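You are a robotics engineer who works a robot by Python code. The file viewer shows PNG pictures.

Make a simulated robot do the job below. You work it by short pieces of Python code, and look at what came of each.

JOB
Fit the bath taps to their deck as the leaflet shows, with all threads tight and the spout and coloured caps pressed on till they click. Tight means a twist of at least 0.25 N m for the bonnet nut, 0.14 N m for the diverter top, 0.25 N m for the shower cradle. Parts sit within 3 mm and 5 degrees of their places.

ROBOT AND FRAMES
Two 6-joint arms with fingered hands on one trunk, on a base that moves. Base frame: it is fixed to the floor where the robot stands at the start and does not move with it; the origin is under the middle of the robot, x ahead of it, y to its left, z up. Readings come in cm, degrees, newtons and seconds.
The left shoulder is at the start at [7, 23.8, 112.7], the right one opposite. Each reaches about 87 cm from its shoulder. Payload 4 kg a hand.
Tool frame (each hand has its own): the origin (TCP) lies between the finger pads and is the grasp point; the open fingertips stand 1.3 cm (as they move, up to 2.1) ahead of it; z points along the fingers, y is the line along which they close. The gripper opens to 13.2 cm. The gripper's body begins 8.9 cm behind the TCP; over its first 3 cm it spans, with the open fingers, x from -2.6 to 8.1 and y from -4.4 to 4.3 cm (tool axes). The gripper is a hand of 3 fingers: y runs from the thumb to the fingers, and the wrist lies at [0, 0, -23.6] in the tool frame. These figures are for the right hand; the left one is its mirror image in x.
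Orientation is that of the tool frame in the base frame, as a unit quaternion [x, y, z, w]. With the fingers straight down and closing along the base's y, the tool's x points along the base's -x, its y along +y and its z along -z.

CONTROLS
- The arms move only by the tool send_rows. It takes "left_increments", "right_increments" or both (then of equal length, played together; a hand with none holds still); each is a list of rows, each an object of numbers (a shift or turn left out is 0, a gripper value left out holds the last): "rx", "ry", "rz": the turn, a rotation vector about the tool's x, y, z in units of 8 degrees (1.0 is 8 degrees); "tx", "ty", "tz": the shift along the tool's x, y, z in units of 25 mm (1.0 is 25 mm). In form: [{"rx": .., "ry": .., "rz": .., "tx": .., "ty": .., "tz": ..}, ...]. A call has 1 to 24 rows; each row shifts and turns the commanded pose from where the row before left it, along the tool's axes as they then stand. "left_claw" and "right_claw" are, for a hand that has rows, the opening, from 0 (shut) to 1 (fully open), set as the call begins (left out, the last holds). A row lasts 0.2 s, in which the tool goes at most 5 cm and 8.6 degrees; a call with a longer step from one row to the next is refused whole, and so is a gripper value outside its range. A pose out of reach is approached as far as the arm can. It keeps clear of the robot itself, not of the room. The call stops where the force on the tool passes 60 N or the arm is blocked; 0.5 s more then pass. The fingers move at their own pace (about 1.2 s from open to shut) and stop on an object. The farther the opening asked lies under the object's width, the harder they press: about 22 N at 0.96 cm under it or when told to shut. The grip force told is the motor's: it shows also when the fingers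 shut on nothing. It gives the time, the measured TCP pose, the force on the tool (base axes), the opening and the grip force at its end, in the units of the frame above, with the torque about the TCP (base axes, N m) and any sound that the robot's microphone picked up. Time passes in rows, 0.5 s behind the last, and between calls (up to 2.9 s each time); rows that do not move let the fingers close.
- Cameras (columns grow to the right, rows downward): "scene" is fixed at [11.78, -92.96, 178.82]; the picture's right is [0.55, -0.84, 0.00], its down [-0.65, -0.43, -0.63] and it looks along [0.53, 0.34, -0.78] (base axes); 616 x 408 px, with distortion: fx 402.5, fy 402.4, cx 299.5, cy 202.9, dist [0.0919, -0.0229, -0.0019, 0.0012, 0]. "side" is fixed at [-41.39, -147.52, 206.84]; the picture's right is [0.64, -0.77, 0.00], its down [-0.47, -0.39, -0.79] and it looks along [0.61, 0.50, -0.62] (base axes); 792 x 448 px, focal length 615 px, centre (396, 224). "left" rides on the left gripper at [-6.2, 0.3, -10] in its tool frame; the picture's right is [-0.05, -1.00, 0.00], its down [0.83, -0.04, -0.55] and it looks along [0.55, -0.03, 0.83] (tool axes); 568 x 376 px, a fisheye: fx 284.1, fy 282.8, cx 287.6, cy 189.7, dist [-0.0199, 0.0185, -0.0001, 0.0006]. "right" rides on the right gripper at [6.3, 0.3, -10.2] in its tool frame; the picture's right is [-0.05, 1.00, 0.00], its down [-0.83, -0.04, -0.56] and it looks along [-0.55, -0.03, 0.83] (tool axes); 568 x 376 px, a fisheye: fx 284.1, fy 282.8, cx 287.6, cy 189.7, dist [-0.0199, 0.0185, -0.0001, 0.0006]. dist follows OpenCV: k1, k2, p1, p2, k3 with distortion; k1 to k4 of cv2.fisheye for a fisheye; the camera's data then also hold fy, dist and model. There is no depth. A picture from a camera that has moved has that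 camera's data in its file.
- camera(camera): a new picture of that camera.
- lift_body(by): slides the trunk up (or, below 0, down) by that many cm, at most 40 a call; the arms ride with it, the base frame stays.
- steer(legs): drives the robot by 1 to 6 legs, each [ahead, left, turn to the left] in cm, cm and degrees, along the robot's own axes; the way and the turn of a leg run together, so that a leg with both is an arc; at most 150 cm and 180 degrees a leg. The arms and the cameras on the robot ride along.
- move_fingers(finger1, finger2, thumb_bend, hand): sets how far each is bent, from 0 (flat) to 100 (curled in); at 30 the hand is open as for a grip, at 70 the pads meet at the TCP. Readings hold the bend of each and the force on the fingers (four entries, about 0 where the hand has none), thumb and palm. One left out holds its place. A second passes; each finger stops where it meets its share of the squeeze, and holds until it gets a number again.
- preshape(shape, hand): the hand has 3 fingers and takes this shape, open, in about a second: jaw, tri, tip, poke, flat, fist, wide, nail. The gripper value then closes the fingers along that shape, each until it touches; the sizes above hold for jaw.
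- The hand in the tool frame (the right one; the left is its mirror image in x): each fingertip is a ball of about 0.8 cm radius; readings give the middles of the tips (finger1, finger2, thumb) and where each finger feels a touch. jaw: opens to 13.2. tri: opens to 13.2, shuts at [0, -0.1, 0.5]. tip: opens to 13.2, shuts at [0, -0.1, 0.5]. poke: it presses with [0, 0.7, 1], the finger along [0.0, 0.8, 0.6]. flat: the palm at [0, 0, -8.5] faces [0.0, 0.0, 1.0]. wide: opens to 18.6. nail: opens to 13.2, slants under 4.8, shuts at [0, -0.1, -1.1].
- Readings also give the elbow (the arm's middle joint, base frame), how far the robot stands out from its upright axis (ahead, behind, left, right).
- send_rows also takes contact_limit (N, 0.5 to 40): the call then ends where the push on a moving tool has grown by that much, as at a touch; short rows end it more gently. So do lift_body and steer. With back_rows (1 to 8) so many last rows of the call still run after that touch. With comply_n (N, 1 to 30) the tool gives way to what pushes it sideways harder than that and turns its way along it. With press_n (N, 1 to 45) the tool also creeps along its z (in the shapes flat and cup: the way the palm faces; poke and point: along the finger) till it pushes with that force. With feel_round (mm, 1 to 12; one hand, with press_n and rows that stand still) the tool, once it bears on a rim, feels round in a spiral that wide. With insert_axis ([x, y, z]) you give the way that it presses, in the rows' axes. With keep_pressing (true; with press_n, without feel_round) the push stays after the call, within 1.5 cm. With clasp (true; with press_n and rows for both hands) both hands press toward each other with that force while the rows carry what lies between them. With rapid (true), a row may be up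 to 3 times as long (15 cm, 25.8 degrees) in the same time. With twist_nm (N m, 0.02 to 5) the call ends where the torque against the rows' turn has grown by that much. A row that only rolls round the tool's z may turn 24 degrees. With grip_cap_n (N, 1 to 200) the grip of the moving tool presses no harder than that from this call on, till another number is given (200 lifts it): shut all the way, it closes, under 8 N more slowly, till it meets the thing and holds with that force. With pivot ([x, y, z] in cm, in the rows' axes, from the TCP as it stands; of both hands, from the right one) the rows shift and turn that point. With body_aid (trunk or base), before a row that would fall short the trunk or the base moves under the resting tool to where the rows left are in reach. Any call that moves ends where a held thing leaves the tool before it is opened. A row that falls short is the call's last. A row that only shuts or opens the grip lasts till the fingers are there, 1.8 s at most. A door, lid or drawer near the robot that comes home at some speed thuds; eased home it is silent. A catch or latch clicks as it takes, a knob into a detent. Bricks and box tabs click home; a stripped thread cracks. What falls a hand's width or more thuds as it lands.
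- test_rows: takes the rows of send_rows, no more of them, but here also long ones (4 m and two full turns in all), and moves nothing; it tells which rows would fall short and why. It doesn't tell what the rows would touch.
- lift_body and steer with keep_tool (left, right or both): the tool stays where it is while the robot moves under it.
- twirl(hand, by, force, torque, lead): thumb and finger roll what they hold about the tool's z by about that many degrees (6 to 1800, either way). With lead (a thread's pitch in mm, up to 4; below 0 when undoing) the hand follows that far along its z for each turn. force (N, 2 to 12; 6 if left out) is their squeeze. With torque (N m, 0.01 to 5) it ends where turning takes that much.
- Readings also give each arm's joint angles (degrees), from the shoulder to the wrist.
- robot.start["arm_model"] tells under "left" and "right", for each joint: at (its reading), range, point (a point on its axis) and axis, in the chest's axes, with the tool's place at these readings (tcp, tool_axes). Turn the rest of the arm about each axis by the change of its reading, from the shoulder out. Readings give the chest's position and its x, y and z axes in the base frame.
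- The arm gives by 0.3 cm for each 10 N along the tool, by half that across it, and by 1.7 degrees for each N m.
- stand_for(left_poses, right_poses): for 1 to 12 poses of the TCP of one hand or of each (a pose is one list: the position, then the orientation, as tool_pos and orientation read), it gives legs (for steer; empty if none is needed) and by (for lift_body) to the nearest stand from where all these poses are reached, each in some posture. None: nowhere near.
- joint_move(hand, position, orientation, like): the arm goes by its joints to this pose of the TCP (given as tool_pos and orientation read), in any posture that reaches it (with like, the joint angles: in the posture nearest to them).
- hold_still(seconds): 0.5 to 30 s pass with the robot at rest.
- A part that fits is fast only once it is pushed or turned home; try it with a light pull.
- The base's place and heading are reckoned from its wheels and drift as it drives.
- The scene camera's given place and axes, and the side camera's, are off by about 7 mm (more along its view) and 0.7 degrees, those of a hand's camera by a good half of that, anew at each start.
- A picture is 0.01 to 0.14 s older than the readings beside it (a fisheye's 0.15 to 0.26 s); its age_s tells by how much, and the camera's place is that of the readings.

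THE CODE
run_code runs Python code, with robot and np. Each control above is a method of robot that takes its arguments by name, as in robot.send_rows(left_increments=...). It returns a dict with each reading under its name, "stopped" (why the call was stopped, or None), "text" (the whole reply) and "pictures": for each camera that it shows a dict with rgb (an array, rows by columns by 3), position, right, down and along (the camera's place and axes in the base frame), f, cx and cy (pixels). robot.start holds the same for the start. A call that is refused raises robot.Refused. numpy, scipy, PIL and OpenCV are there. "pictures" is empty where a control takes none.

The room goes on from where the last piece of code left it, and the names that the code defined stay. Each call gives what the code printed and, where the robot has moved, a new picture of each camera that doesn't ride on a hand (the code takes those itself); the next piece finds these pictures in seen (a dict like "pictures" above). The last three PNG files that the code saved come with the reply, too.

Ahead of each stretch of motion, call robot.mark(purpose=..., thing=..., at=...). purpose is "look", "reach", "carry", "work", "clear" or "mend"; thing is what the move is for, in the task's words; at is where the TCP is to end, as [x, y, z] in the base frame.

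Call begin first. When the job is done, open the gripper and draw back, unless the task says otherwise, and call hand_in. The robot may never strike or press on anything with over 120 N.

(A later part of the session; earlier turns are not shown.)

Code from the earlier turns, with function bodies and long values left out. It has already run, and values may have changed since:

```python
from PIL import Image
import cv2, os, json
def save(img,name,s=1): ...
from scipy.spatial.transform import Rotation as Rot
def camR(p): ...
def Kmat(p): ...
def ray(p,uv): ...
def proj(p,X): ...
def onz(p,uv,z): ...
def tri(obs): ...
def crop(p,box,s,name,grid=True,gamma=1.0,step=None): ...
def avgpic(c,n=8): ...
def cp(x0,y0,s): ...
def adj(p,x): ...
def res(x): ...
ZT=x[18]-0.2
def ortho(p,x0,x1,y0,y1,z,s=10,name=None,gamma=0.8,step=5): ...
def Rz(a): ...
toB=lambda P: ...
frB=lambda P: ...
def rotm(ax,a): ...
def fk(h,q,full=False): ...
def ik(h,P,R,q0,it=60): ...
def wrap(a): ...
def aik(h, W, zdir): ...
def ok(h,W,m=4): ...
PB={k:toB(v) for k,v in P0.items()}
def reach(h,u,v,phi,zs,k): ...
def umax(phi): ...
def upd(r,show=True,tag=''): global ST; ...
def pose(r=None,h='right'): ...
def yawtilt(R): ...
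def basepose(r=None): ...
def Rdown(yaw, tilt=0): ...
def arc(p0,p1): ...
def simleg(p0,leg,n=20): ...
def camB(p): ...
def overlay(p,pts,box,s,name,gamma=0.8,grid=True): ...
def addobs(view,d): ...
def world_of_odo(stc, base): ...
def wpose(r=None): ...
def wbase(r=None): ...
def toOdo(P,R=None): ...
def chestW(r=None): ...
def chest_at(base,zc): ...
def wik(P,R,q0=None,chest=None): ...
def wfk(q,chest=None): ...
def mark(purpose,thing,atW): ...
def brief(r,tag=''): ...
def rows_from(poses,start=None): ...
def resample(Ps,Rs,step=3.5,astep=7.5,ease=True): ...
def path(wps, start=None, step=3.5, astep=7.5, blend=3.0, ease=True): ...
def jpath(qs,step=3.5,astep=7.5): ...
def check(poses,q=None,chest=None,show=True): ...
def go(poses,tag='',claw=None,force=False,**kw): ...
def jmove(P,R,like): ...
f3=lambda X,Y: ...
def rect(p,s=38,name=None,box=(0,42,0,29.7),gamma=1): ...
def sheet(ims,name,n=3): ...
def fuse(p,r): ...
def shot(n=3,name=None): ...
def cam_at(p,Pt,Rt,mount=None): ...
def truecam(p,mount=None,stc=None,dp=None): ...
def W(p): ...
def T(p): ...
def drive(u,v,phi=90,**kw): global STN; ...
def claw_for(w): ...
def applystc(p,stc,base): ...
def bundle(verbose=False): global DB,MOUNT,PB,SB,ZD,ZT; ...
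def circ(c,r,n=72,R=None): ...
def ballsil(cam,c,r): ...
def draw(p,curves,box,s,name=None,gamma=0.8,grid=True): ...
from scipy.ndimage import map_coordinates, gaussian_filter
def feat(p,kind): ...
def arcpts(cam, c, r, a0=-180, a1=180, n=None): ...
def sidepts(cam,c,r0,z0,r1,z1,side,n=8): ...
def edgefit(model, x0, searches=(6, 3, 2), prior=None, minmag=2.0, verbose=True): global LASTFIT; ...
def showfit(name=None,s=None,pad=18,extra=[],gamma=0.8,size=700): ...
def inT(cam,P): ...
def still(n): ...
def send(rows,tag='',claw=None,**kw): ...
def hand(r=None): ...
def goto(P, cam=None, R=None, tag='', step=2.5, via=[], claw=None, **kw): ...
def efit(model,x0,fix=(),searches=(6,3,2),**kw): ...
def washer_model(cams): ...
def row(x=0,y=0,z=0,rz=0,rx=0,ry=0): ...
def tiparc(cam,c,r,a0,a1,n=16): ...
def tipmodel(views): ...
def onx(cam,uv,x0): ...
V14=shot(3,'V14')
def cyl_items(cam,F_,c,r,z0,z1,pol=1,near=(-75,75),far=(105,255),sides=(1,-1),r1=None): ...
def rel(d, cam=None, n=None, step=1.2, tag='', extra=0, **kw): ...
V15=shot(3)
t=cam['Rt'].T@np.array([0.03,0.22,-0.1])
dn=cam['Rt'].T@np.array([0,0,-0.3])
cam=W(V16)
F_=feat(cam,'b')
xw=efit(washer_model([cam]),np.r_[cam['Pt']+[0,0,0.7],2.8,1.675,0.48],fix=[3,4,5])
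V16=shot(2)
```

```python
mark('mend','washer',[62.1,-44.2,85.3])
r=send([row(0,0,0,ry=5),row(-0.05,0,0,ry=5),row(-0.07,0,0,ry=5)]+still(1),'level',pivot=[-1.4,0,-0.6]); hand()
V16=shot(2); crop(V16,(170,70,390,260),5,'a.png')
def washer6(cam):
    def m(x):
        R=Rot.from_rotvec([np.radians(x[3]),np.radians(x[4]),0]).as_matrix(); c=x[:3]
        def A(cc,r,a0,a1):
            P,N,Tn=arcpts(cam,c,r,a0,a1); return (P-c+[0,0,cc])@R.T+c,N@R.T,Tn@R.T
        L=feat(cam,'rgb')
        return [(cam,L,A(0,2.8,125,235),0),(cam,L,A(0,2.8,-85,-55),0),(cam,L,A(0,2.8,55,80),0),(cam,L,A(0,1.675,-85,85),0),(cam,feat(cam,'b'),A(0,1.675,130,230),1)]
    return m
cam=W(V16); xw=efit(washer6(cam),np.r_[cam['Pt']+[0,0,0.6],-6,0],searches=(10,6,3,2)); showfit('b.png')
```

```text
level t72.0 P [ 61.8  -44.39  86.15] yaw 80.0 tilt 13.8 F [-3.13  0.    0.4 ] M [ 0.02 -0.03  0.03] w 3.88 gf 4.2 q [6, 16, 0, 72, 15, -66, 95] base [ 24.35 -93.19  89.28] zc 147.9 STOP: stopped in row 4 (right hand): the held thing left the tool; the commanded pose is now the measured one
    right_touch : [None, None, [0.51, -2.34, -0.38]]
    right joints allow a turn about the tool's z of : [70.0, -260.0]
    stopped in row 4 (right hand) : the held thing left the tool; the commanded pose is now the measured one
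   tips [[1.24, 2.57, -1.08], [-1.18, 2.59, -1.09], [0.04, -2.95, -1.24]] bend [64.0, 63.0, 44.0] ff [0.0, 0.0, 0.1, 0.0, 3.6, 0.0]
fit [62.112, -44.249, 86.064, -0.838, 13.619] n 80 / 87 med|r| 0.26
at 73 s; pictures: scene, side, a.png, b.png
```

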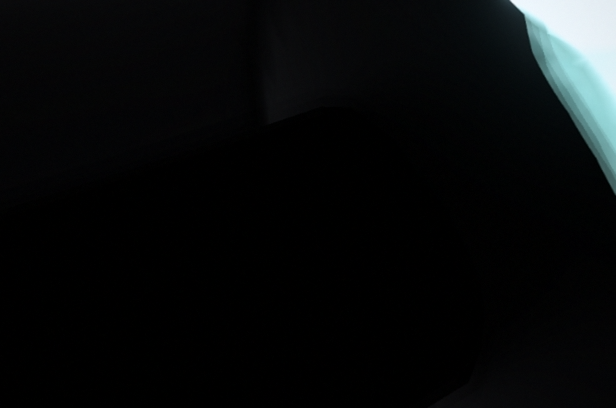

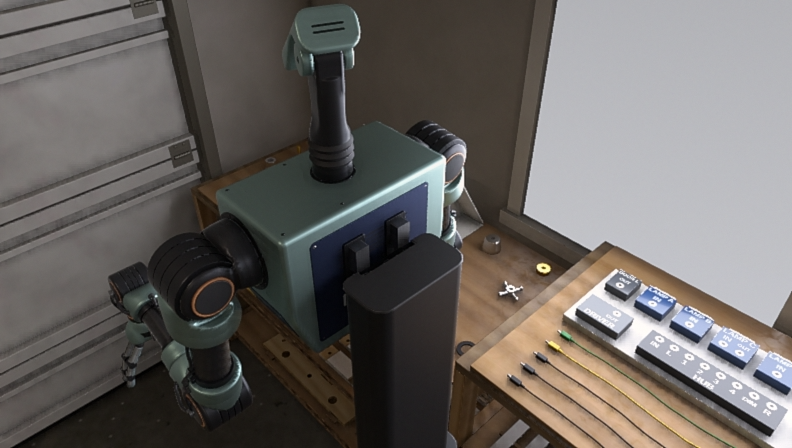

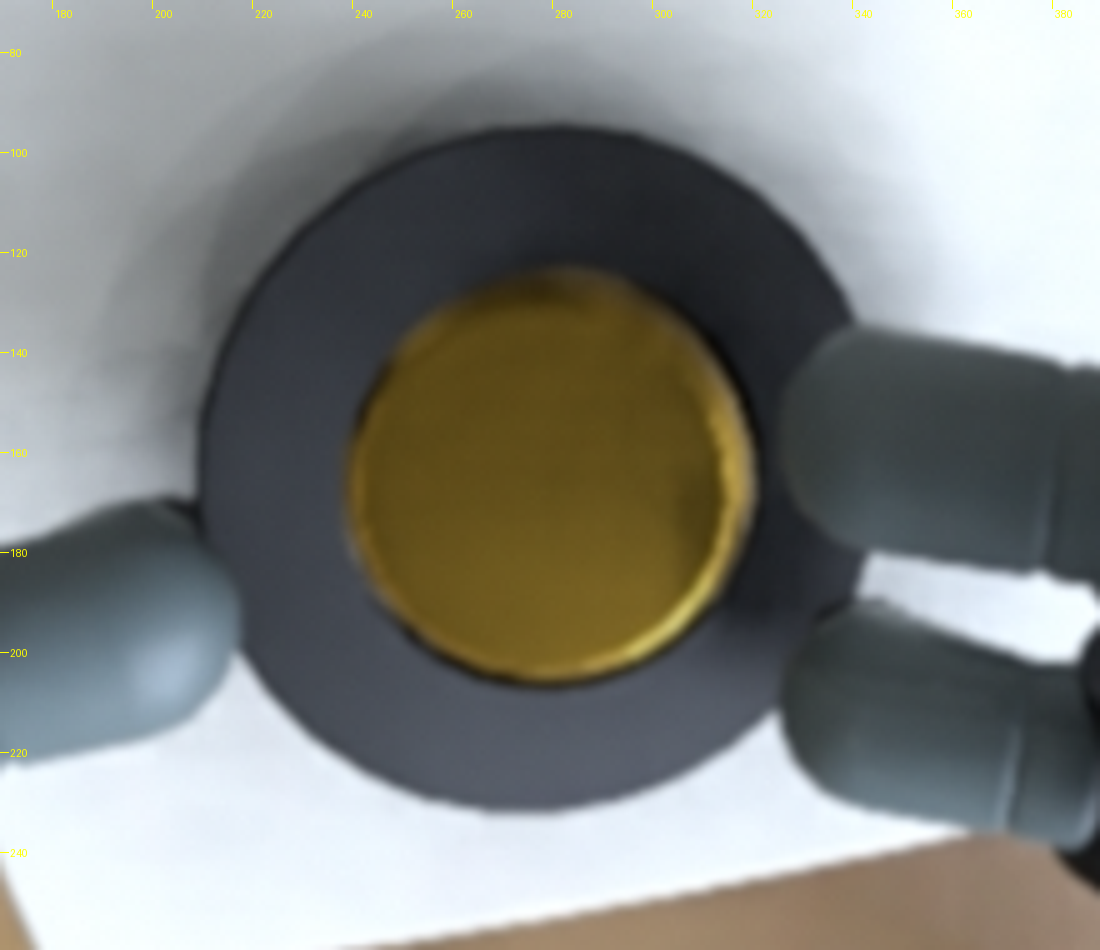

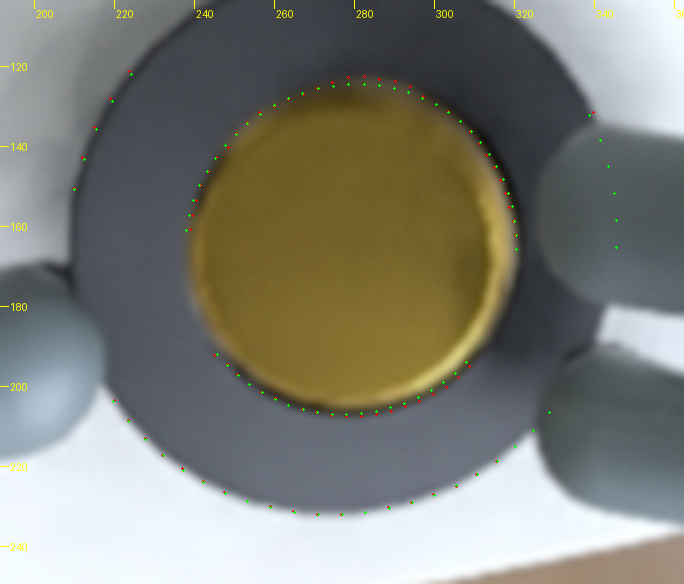

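```python
mark('clear','washer',[62,-46,92])
P,R=wpose()
ps=path([(P+[0,0,1.5],R),(P+[0,-0.5,5.5],80,0)],step=2)
r=send(still(2)+rows_from(ps),'release',claw=claw_for(5.6)); hand()
V17=shot(3,'V17'); cam=W(V17)
x=efit(lambda x:washer_model([cam])(x)[:2],[62.15,-44.1,ZD+0.48,2.8,1.675,0.48],fix=[3,4,5]); showfit('a.png',pad=40)
```

```text
release t75.9 P [ 62.06 -44.95  91.68] yaw 80.1 tilt 0.5 F [-0.08  0.6  -0.4 ] M [-0.01 -0.    0.  ] w 5.47 gf 0.1 q [14, 18, 0, 74, 17, -88, 94] base [ 24.35 -93.19  89.28] zc 147.9 STOP: None
    right joints allow a turn about the tool's z of : [70.0, -260.0]
   tips [[1.19, 3.57, -0.5], [-1.19, 3.61, -0.48], [-0.01, -3.66, -0.65]] bend [55.0, 55.0, 42.0] ff [0.0, 0.1, 0.0, 0.0, 0.0, 0.0]
fit [62.014, -44.255, 85.973, 2.8, 1.675, 0.48] n 40 / 58 med|r| 0.27
at 76 s; pictures: scene, side, a.png
```

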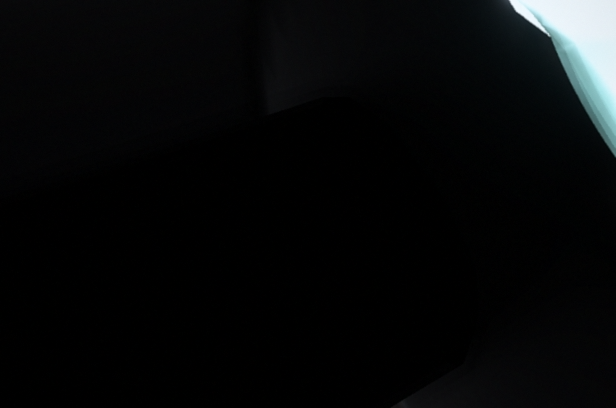

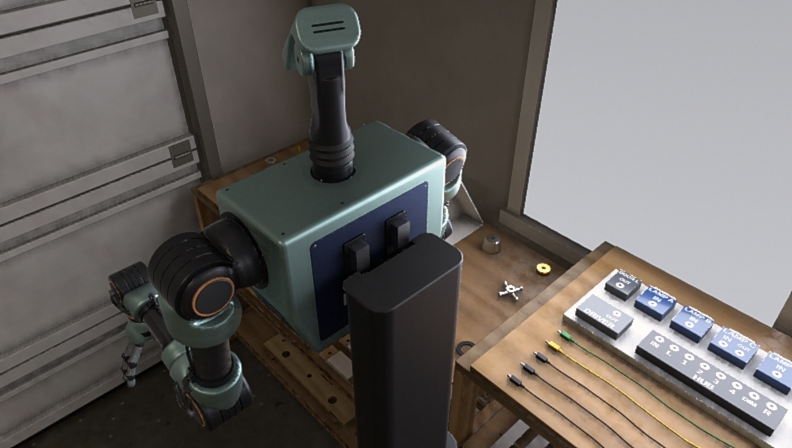

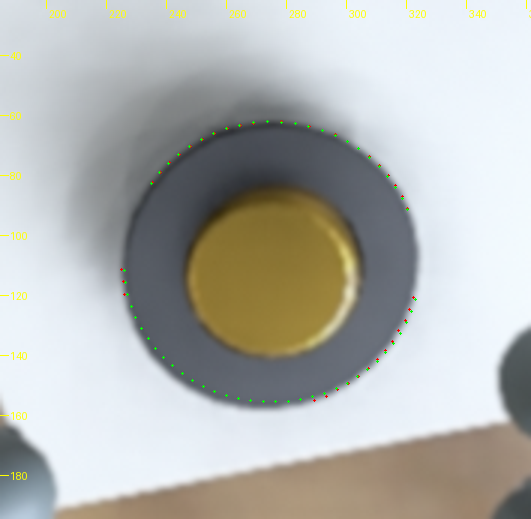

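```python
def washer5(cam,arcs=((95,265),(-80,80))):
    def m(x):
        R=Rot.from_rotvec([np.radians(x[3]),np.radians(x[4]),0]).as_matrix(); c=x[:3]
        def A(cc,r,a0,a1):
            P,N,Tn=arcpts(cam,c,r,a0,a1); return (P-c+[0,0,cc])@R.T+c,N@R.T,Tn@R.T
        L=feat(cam,'r')
        return [(cam,L,A(0,2.8,*arcs[0]),1),(cam,L,A(x[5],2.8,*arcs[1]),1)]
    return m
for dz in (0,-0.3): xw=efit(washer5(cam),[62.0,-44.25,86,0,10,dz],fix=[5])
ims=showfit()
F_=-feat(cam,'rb')
xs=efit(lambda x:cyl_items(cam,F_,x[:2],x[2],ZD,x[3],near=None,far=(100,260),sides=()),[62.1,-44.1,1.5,86.3],fix=[3]); sheet(ims+showfit(),'a.png')
```

```text
fit [62.072, -44.204, 86.131, -3.237, 11.076, 0.0] n 66 / 66 med|r| 0.10
fit [62.104, -44.211, 86.226, -0.392, 11.523, -0.3] n 66 / 66 med|r| 0.11
fit [62.046, -44.302, 1.605, 86.3] n 32 / 32 med|r| 0.12
at 76 s; pictures: a.png
```

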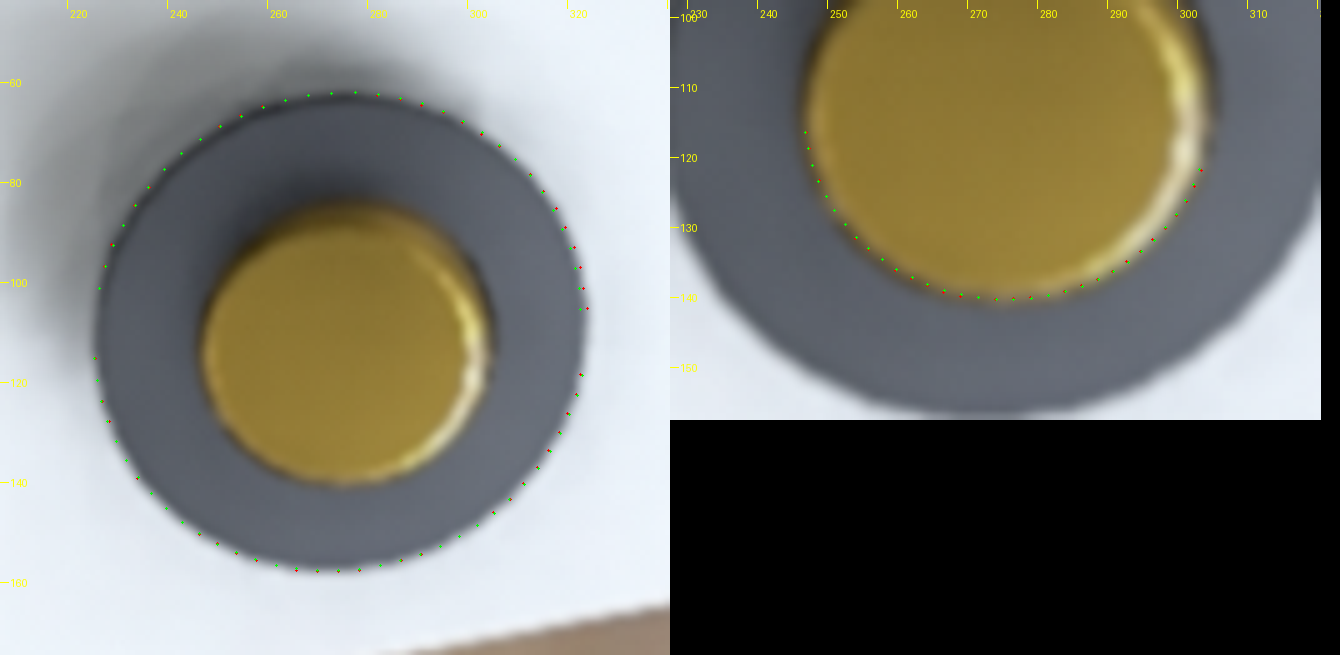

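```python
mark('mend','washer',[62.07,-44.25,84.9])
goto([62.07,-44.25,88.6],cam,Rdown(80),claw=claw_for(3.9),step=1.0); hand()
r=send([row(z=0.9),row(z=0.8)]+[row(z=0.35)]*7,'push',contact_limit=6); hand()
V18=shot(2); crop(V18,(150,60,420,280),4,'a.png')
```

```text
t77.4 P [ 62.01 -44.11  88.53] yaw 80.2 tilt 0.1 F [ 0.22 -0.17 -0.7 ] M [-0.02 -0.    0.  ] w 3.91 gf 0.1 q [17, 16, 0, 64, 16, -82, 92] base [ 24.35 -93.19  89.28] zc 148.0 STOP: None
    right joints allow a turn about the tool's z of : [80.0, -260.0]
   tips [[1.18, 2.8, -1.07], [-1.21, 2.69, -1.17], [-0.01, -2.88, -1.12]] bend [62.0, 63.0, 46.0] ff [0.1, 0.0, 0.1, 0.1, 0.1, 0.1]
push t79.8 P [ 62.02 -44.1   84.68] yaw 80.1 tilt 0.2 F [ 0.83 -1.    5.  ] M [-0.02 -0.06 -0.02] w 3.96 gf 0.1 q [20, 15, 0, 52, 14, -74, 90] base [ 24.35 -93.2   89.28] zc 148.0 STOP: None
    right_touch : [[0.89, 2.36, -0.31], [-1.05, 2.17, -0.33], [-0.02, -2.84, -0.3]]
    right joints allow a turn about the tool's z of : [80.0, -260.0]
   tips [[1.18, 2.8, -1.07], [-1.21, 2.69, -1.17], [0.02, -2.81, -1.22]] bend [62.0, 63.0, 46.0] ff [2.2, 2.5, 0.0, 0.0, 0.9, 0.0]
at 80 s; pictures: scene, side, a.png
```

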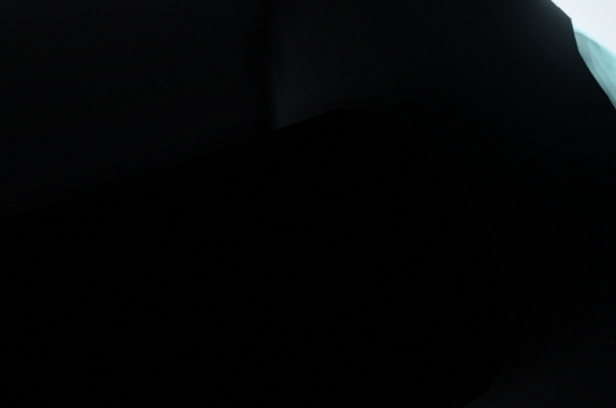

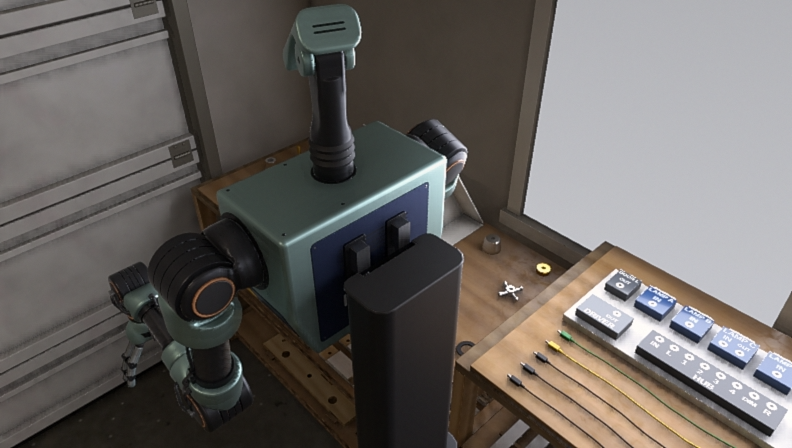

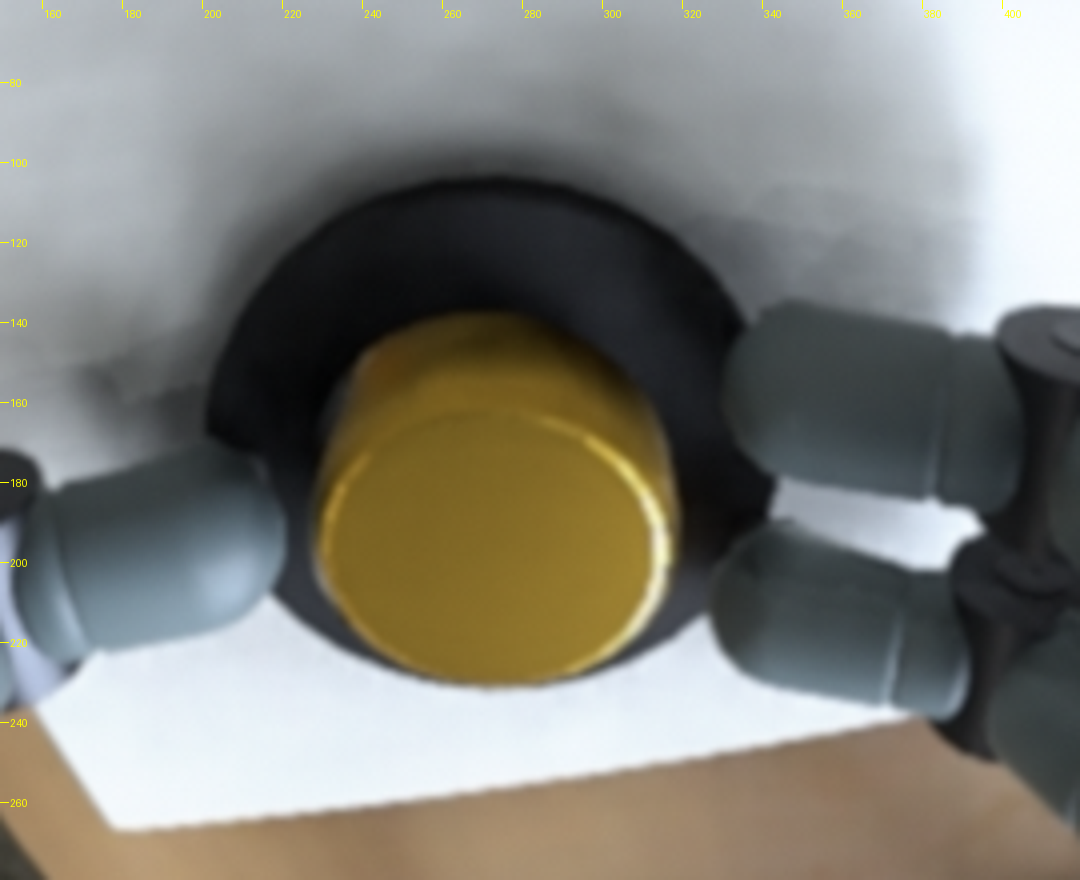

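```python
d=PB['washerD']; mark('reach','washer',[d[0],d[1],81.1])
P,R=wpose()
ps=path([P+[0,0,4.5],[60,-52,95],([58.5,-66,95],90,0),[60,-78,90],[d[0],d[1],87.5],[d[0],d[1],84.8]],step=3.5); check(ps)
send(rows_from(ps[:2]),'up')
r=go(ps[2:],claw=claw_for(5.6)); hand()
V19=shot(3,'V19'); cam=W(V19); c=PB['washerD']
x=efit(washer_model([cam]),[c[0],c[1],ZT+0.48,2.8,1.68,0.48],fix=[2,5],searches=(12,6,3,2)); ims=showfit(pad=70); print(inT(cam,x[:3])); sheet(ims+[crop(V19,(0,0,568,376),1.8,None)],'a.png')
```

```text
check n 17 err 0.00 qmin [-63.  15.  57.  15. -95.  90.] qmax [ 19.  45. 120.  29. -44. 112.] qend [-60.  39. 106.  27. -44. 104.] elbow zmin 118
up t80.8 P [ 61.79 -44.83  89.41] yaw 82.0 tilt 0.2 F [ 0.11 -0.09 -0.4 ] M [-0.    0.02  0.  ] w 3.89 gf 0.0 q [15, 17, 0, 68, 16, -84, 91] base [ 24.35 -93.19  89.28] zc 147.9 STOP: None
    right joints allow a turn about the tool's z of : [80.0, -260.0]
 t84.2 P [ 64.2  -87.48  84.7 ] yaw 89.5 tilt 0.5 F [ 0.46  0.36 -0.1 ] M [0.01 0.02 0.01] w 5.45 gf 0.0 q [-60, 39, 0, 106, 28, -43, 104] base [ 24.35 -93.19  89.28] zc 147.9 STOP: None
    right joints allow a turn about the tool's z of : [60.0, -270.0]
   tips [[1.15, 3.58, -0.61], [-1.25, 3.56, -0.44], [-0.01, -3.62, -0.62]] bend [55.0, 55.0, 42.0] ff [0.1, 0.1, 0.0, 0.0, 0.0, 0.0]
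fit [64.079, -86.68, 81.804, 2.731, 1.643, 0.48] n 118 / 128 med|r| 0.12
[ 0.84 -0.1   2.85]
at 84 s; pictures: scene, side
```

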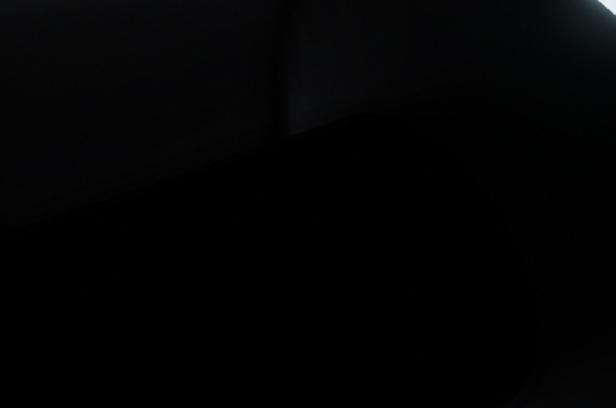

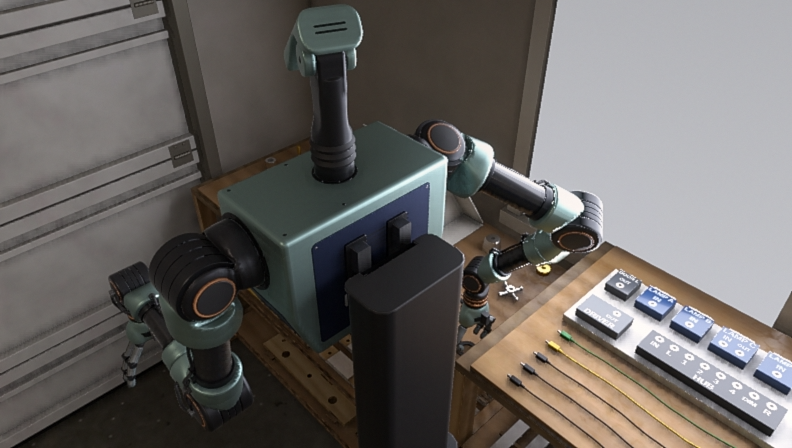

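```python
def fitwasher(cam,c0,searches=(12,6,3,2)):
    x=efit(washer_model([cam]),[c0[0],c0[1],c0[2],2.8,1.675,0.48],fix=[2,3,4,5],searches=searches,verbose=False)
    x=efit(washer_model([cam]),x,fix=[3,4,5],searches=(4,3,2))
    t=inT(cam,x[:3]); print('washer in tool',t); return x[:3],t
V19=shot(3,'V19'); cam=W(V19)
c,t=fitwasher(cam,x[:3]); ims=showfit(pad=70); sheet(ims+[crop(V19,(0,0,568,376),1.8,None)],'w.png')
```

```text
fit [64.053, -86.795, 81.496, 2.8, 1.675, 0.48] n 121 / 128 med|r| 0.11
washer in tool [ 0.72 -0.12  3.16]
at 84 s; pictures: none, as the robot has not moved
```

```python
print(os.getcwd(),[(f,os.path.getsize(f)) for f in os.listdir('.')], Image.open('w.png').size)
crop(V19,(0,0,568,376),2.5,'a.png')
```

```text
/workdir/runs/start0 [('now.json', 52), ('.link', 12288), ('.new', 27), ('a.png', 652830), ('.mark', 0), ('c.png', 390792), ('scene.png', 1498744), ('w.png', 648389), ('.shown', 4096), ('printed.txt', 0), ('left.png', 563118), ('pics', 12288), ('b.png', 165399), ('right.png', 683139)] (2044, 676)
at 84 s; pictures: a.png
```

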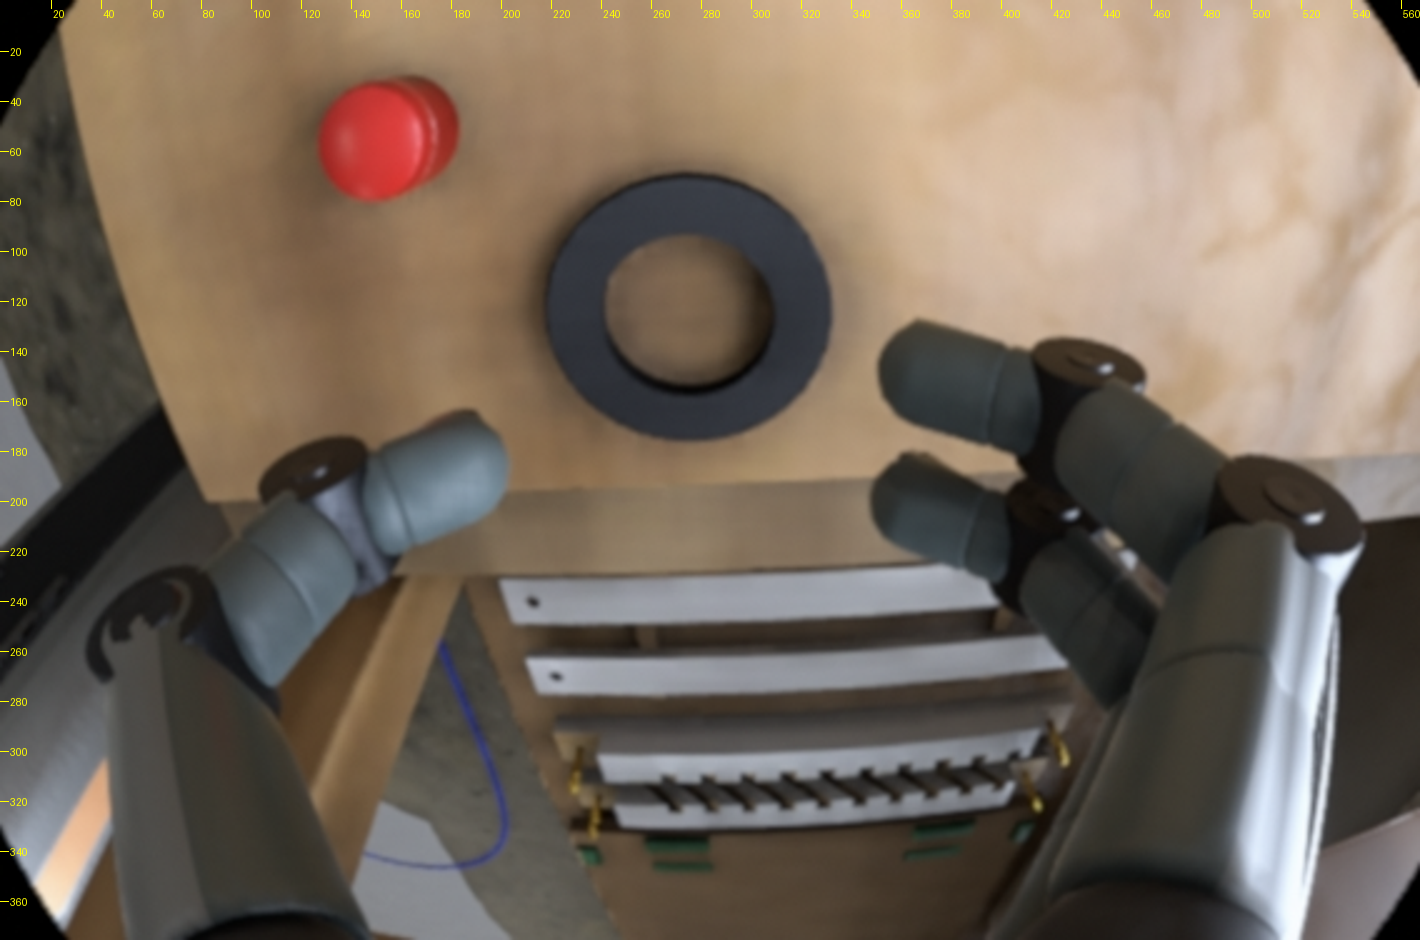

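```python
def washer_down(t,rx=-0.8):
    d=np.array([t[0]-0.05,t[1]-0.05,t[2]+0.05])
    rows=[row(d[0]*0.7,d[1]*0.7,d[2]*0.3,rx=rx/2),row(d[0]*0.3,d[1]*0.3,d[2]*0.3,rx=rx/2),row(z=d[2]*0.25),row(z=d[2]*0.15)]
    r=send(rows+still(3),'down',press_n=4); hand()
    r=send(still(7),'narrow',claw=claw_for(4.9),press_n=7); hand()
    return r
r=washer_down(t)
Va=shot(2); cam=W(Va); c,t=fitwasher(cam,c); crop(Va,(120,60,460,280),4,'a.png')
```

```text
down t85.9 P [ 64.   -86.58  81.52] yaw 90.1 tilt 0.5 F [-0.53 -0.57  2.5 ] M [-0.03  0.05 -0.01] w 5.47 gf 0.1 q [-54, 32, 0, 100, 26, -44, 97] base [ 24.35 -93.19  89.28] zc 147.9 STOP: None
    left_mean force : [0.0, 0.3, 0.08]
    right_mean force : [-0.5, -0.76, 8.57]
    right_touch : [None, [-1.28, 3.43, 0.36], [-0.11, -3.35, 0.39]]
    right joints allow a turn about the tool's z of : [70.0, -270.0]
   tips [[1.15, 3.58, -0.61], [-1.22, 3.69, -0.62], [-0.01, -3.62, -0.62]] bend [55.0, 55.0, 42.0] ff [0.1, 0.9, 0.0, 0.1, 2.8, 0.2]
narrow t88.4 P [ 64.   -86.8   81.32] yaw 90.0 tilt 0.9 F [ 1.05 -1.08  6.2 ] M [ 0.03 -0.19 -0.01] w 5.18 gf 4.4 q [-54, 32, 0, 99, 25, -44, 97] base [ 24.35 -93.19  89.28] zc 147.9 STOP: None
    left_mean force : [-0.03, 0.01, -0.11]
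    right_mean force : [1.51, -0.71, 6.18]
    right_touch : [[0.92, 3.09, -0.04], [-1.2, 2.83, -0.08], [-0.04, -2.6, -0.55]]
    right joints allow a turn about the tool's z of : [70.0, -260.0]
   tips [[1.19, 3.25, -0.82], [-1.24, 3.31, -0.8], [0.07, -3.23, -1.08]] bend [58.0, 57.0, 42.0] ff [3.4, 3.5, 0.0, 0.1, 1.4, 0.0]
fit [64.112, -86.853, 81.871, 2.8, 1.675, 0.48] n 125 / 128 med|r| 0.21
washer in tool [-0.02  0.1  -0.65]
at 88 s; pictures: scene, side, a.png
```

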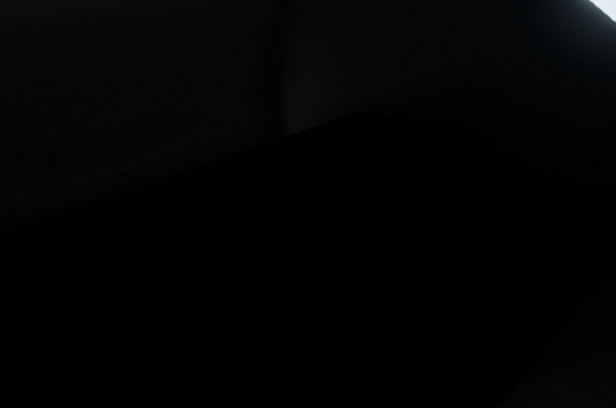

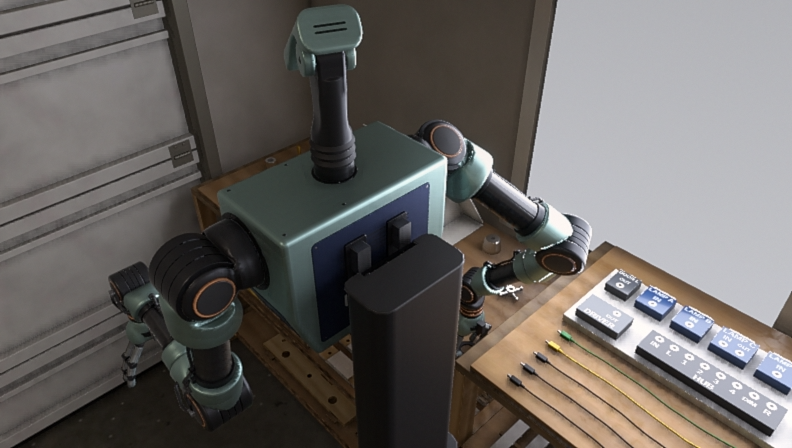

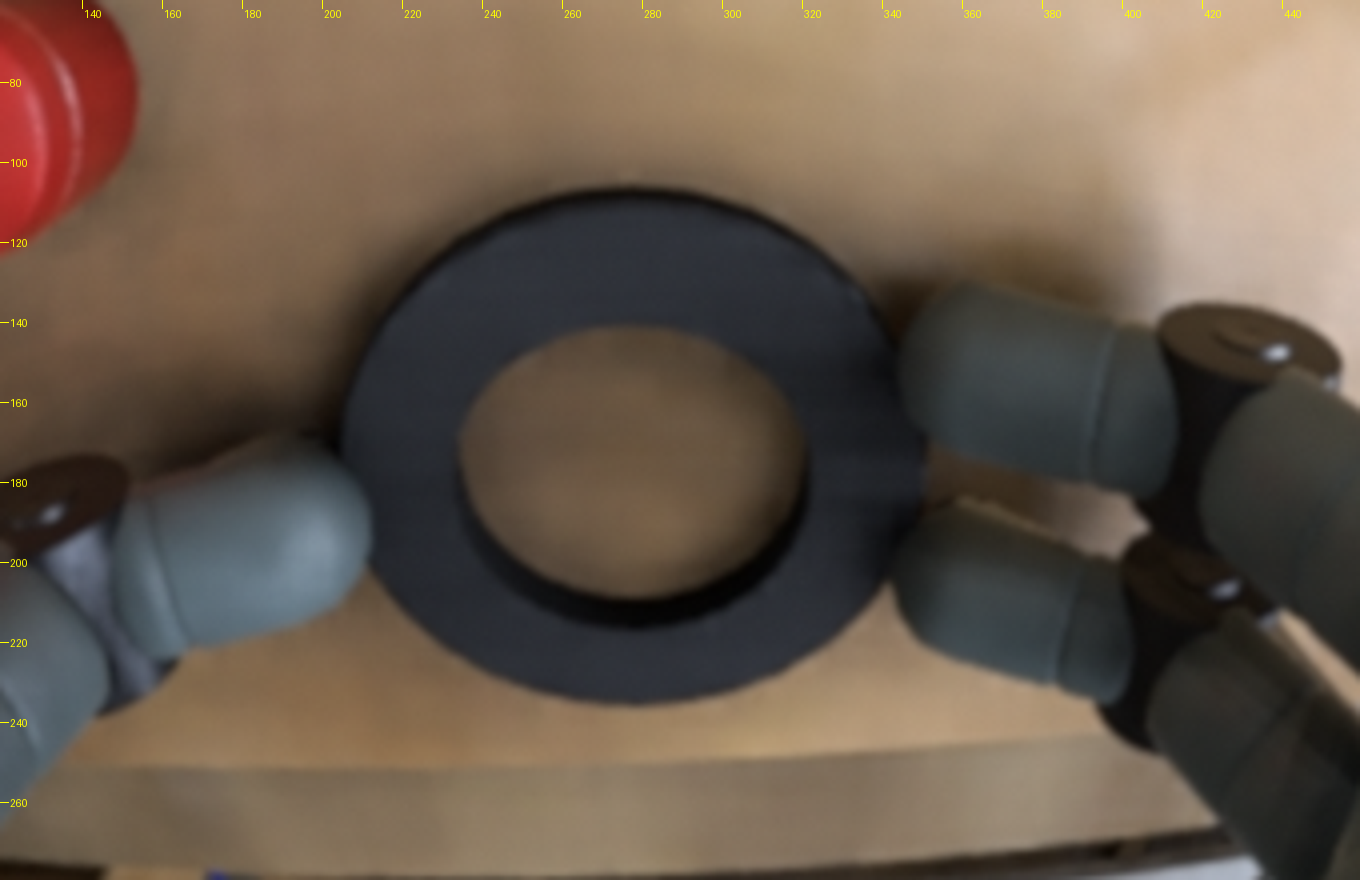

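```python
r=send([row(rx=-0.7),row(rx=-0.7)]+still(2),'level',press_n=8); hand()
r=send(still(1),'pinch',claw=0,press_n=6,grip_cap_n=4); hand()
mark('carry','washer',[62,-33.2,84.3])
r=send([row(z=-0.2),row(z=-0.3),row(z=-0.5)],'lift'); hand()
Va=shot(2); cam=W(Va); c,t=fitwasher(cam,cam['Pt']+[0,0,0.65]); crop(Va,(120,60,460,280),4,'a.png')
```

```text
level t89.4 P [ 64.07 -86.73  81.07] yaw 89.9 tilt 2.2 F [ 1.12 -0.86  9.4 ] M [-0.   -0.13 -0.01] w 5.11 gf 4.3 q [-53, 31, 0, 99, 22, -45, 98] base [ 24.35 -93.19  89.28] zc 147.9 STOP: None
    left_mean force : [0.43, 0.55, 0.08]
    right_mean force : [1.24, -0.21, 5.95]
    right_touch : [[1.18, 2.89, -0.11], [-1.05, 2.91, -0.08], [-0.02, -2.58, -0.5]]
    right joints allow a turn about the tool's z of : [70.0, -270.0]
   tips [[1.19, 3.25, -0.82], [-1.2, 3.37, -0.82], [0.07, -3.23, -1.08]] bend [58.0, 57.0, 42.0] ff [3.1, 5.3, 0.0, 0.0, 3.5, 0.0]
pinch t89.8 P [ 64.06 -86.73  81.07] yaw 89.9 tilt 2.2 F [ 1.81 -0.78  6.3 ] M [ 0.02 -0.12  0.02] w 5.11 gf 4.3 q [-53, 31, 0, 99, 22, -45, 98] base [ 24.35 -93.19  89.28] zc 147.9 STOP: None
    right_touch : [[1.13, 2.88, -0.16], [-1.14, 2.84, -0.23], [0.06, -2.44, -0.67]]
    right joints allow a turn about the tool's z of : [70.0, -270.0]
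   tips [[1.19, 3.25, -0.82], [-1.2, 3.37, -0.82], [0.07, -3.23, -1.08]] bend [58.0, 57.0, 42.0] ff [2.0, 4.1, 0.0, 0.0, 2.3, 0.1]
lift t91.4 P [ 64.14 -86.54  81.96] yaw 89.9 tilt 2.1 F [ 0.   0.  -0.1] M [ 0.02  0.   -0.02] w 5.11 gf 4.4 q [-54, 32, 0, 101, 23, -46, 100] base [ 24.35 -93.19  89.28] zc 147.9 STOP: None
    right_touch : [[0.87, 2.69, -0.48], [-1.09, 2.64, -0.38], [0.02, -2.66, -0.6]]
    right joints allow a turn about the tool's z of : [70.0, -270.0]
   tips [[1.17, 3.21, -0.82], [-1.09, 3.33, -0.81], [0.07, -3.23, -1.08]] bend [58.0, 57.0, 42.0] ff [0.4, 0.9, 0.1, 0.0, 1.1, 0.0]
fit [64.229, -86.723, 82.5, 2.8, 1.675, 0.48] n 126 / 128 med|r| 0.31
washer in tool [-0.05  0.09 -0.57]
at 91 s; pictures: scene, side, a.png
```

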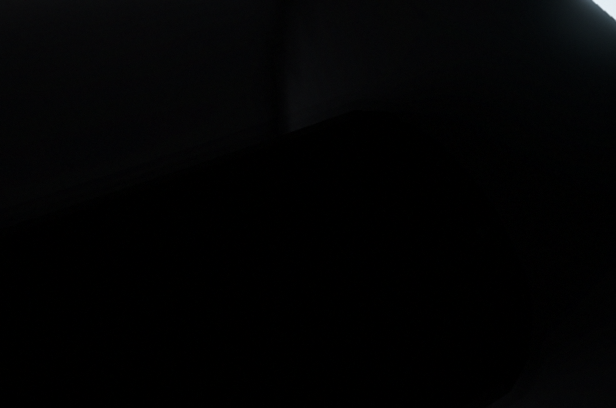

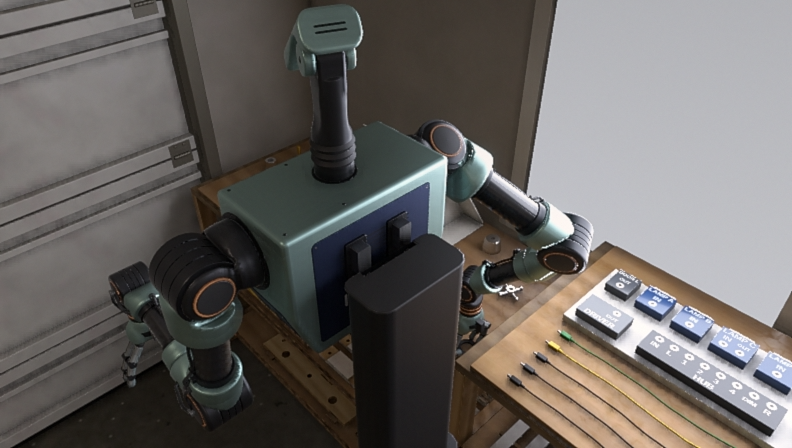

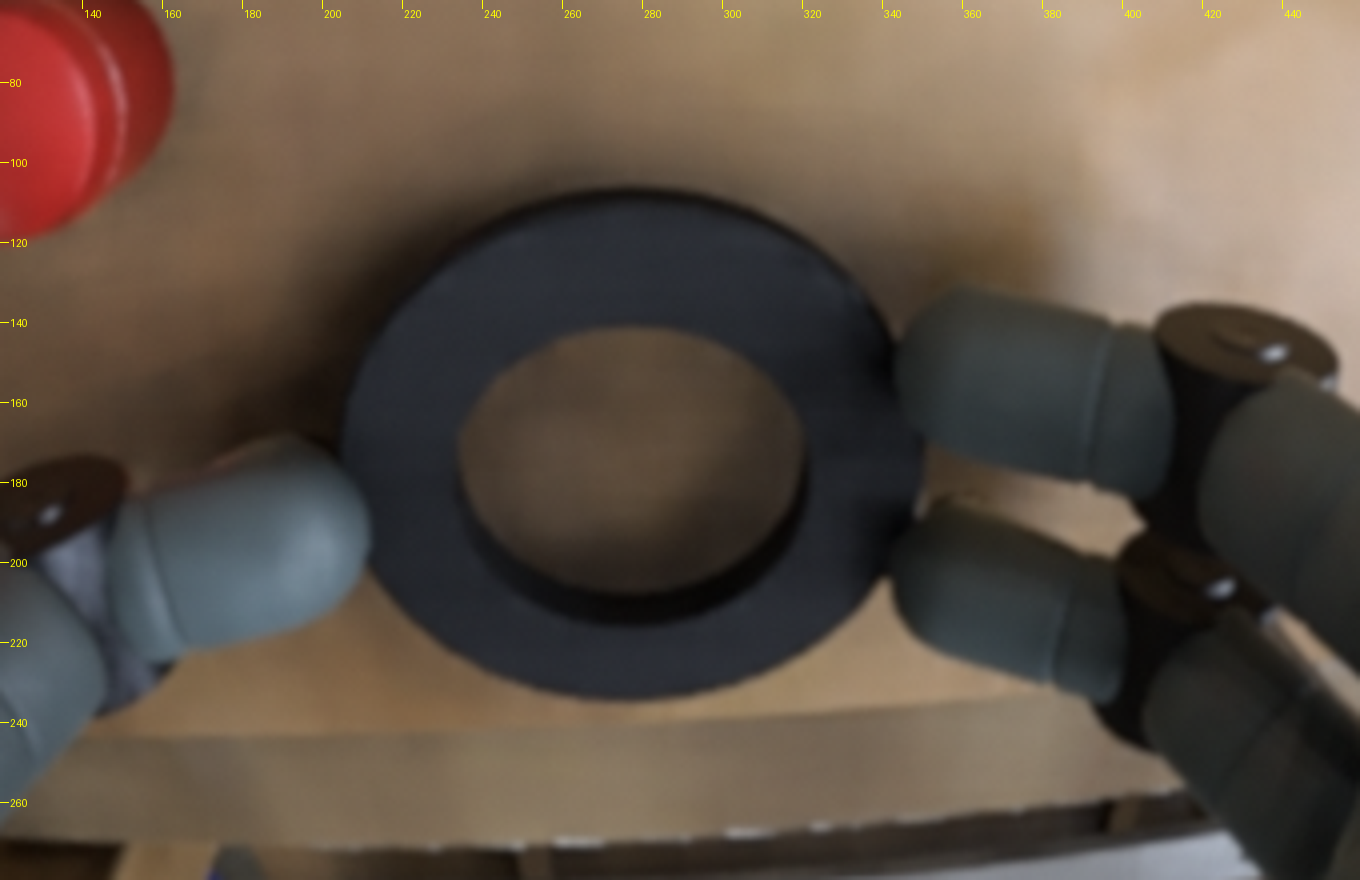

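```python
DK=dict(u=61.85,w=14.0,v0=-49.35,v1=-3.35,z=84.42)
STUB=dict(hot=-9.33,spig=-21.33,cold=-33.33,stub4=-44.33)
def smp(img,uv): return np.stack([map_coordinates(img[...,c],[uv[:,1],uv[:,0]],order=1,mode='constant') for c in range(3)],1)
def moved(cam,x):
    # camera (and tool) corrected by shift x[:3] and a turn x[3] about z through the TCP, tilts x[4:6]
    R=Rot.from_rotvec(np.radians([x[4],x[5],x[3]])).as_matrix()
    return cam_at(cam,cam['Pt']+x[:3],R@cam['Rt'])
def deck_lines(cam,margin=0.7):
    L=[]; u0,u1=DK['u']-DK['w']/2,DK['u']+DK['w']/2; z=DK['z']; cp_=cam['position']
    vs=np.arange(DK['v0']+0.5,DK['v1']-0.4,0.35); us=np.arange(u0+0.5,u1-0.4,0.35)
    for P,N,Tn in [(np.c_[vs*0+u0,vs,vs*0+z],[-1,0,0],[0,1,0]),(np.c_[vs*0+u1,vs,vs*0+z],[1,0,0],[0,1,0]),(np.c_[us,us*0+DK['v0'],us*0+z],[0,-1,0],[1,0,0]),(np.c_[us,us*0+DK['v1'],us*0+z],[0,1,0],[1,0,0])]:
        N=np.array(N,float)
        if (cp_-P[0])@N>-0.3: continue
        uv=proj(cam,P); a=smp(cam['rgb'],proj(cam,P-margin*N)); b=smp(cam['rgb'],proj(cam,P+margin*N))
        g=(uv[:,0]>8)&(uv[:,0]<560)&(uv[:,1]>6)&(uv[:,1]<370)&(np.hypot(uv[:,0]-287,uv[:,1]-190)<290)&(a[:,2]>b[:,2]+35)&(a[:,2]>0.9*a[:,0])&(a[:,0]>0.87*a[:,2])&(b[:,0]>b[:,2]+18)&(np.linalg.norm(P-cp_,axis=1)<32)
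        g=g&np.roll(g,1)&np.roll(g,-1)
        if g.sum()>3: L.append((P[g],np.tile(N,(g.sum(),1)),np.tile(Tn,(g.sum(),1))))
    return L
def deckfit(cam,extra=None,x0=np.zeros(6),fix=(4,5),searches=(10,5,2.5),verbose=True):
    x=np.array(x0,float); Fb=feat(cam,'b')
    for ss,mg in ((searches,0.9),((3,2),0.45)):
        L=deck_lines(moved(cam,x),mg); hasv=any(abs(l[1][0,1])>0.5 for l in L) or extra is not None
        def m(x):
            c=moved(cam,x); return [(c,Fb,l,-1) for l in L]+(extra(c) if extra else [])
        x=efit(m,x,fix=list(fix)+([] if hasv else [1]),searches=ss,verbose=verbose and mg<0.5)
    return moved(cam,x),x
for nm,p in [('V14',V14),('V15',V15),('V17',V17),('V18',V18)]:
    cam=W(p); c2_,x=deckfit(cam); ims=showfit(s=2); print(nm,cam['Pt'],'->',c2_['Pt'])
    for k in ('rb','b'):
        F_=-feat(cam,'rb') if k=='rb' else feat(cam,'b')
        if k=='b' and nm in('V17',): continue
        efit(lambda x:cyl_items(c2_,F_,x[:2],x[2],ZD,x[3],near=None,far=(115,245) if nm!='V18' else (145,215),sides=()),[61.85,-44.33,1.55,86.35],fix=[3] if nm!='V18' else [2,3],searches=(8,4,2))
    c2_,x=deckfit(cam,fix=())
cam=W(V18); c2_,x=deckfit(cam); ims=showfit(s=3)
xx=efit(lambda x:[(c2_,feat(cam,'r'),arcpts(c2_,x[:3],x[3],-70,60),1)],[61.85,-44.33,84.6,2.8],fix=[2]); sheet(ims,'a.png')
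```

```text
fit [-0.313, 0.0, -0.054, 0.106, 0.0, 0.0] n 47 / 47 med|r| 0.10
V14 [ 61.73 -44.44  88.46] -> [ 61.42 -44.44  88.41]
fit [61.853, -44.121, 1.563, 86.35] n 25 / 26 med|r| 0.09
fit [61.752, -44.218, 1.444, 86.35] n 26 / 26 med|r| 0.18
fit [-0.71, 0.0, -0.045, 0.119, -0.115, -3.011] n 47 / 47 med|r| 0.09
fit [-0.332, -0.282, 0.419, 0.076, 0.0, 0.0] n 50 / 50 med|r| 0.09
V15 [ 62.14 -44.38  86.39] -> [ 61.81 -44.66  86.81]
fit [61.854, -44.311, 1.591, 86.35] n 26 / 26 med|r| 0.11
fit [61.806, -44.405, 1.53, 86.35] n 26 / 26 med|r| 0.10
fit [-0.332, -0.263, 0.424, 0.121, -0.1, -0.022] n 50 / 50 med|r| 0.09
fit [-0.19, -0.056, -0.14, 0.224, 0.0, 0.0] n 81 / 81 med|r| 0.19
V17 [ 62.05 -44.95  91.67] -> [ 61.86 -45.01  91.53]
fit [61.859, -44.312, 1.57, 86.35] n 26 / 26 med|r| 0.10
fit [-0.215, -0.192, -0.171, 0.109, 0.69, -0.142] n 82 / 82 med|r| 0.10
fit [-0.228, -0.252, 0.047, 0.145, 0.0, 0.0] n 65 / 65 med|r| 0.11
V18 [ 62.08 -44.12  84.65] -> [ 61.85 -44.37  84.7 ]
fit [61.784, -44.432, 1.55, 86.35] n 14 / 14 med|r| 0.21
fit [61.654, -44.438, 1.55, 86.35] n 14 / 14 med|r| 0.32
fit [-0.214, -0.228, 0.051, 0.151, -0.135, 0.182] n 65 / 65 med|r| 0.10
fit [-0.228, -0.252, 0.047, 0.145, 0.0, 0.0] n 65 / 65 med|r| 0.11
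fit [61.729, -44.336, 84.6, 2.792] n 25 / 26 med|r| 0.10
at 91 s; pictures: a.png
```

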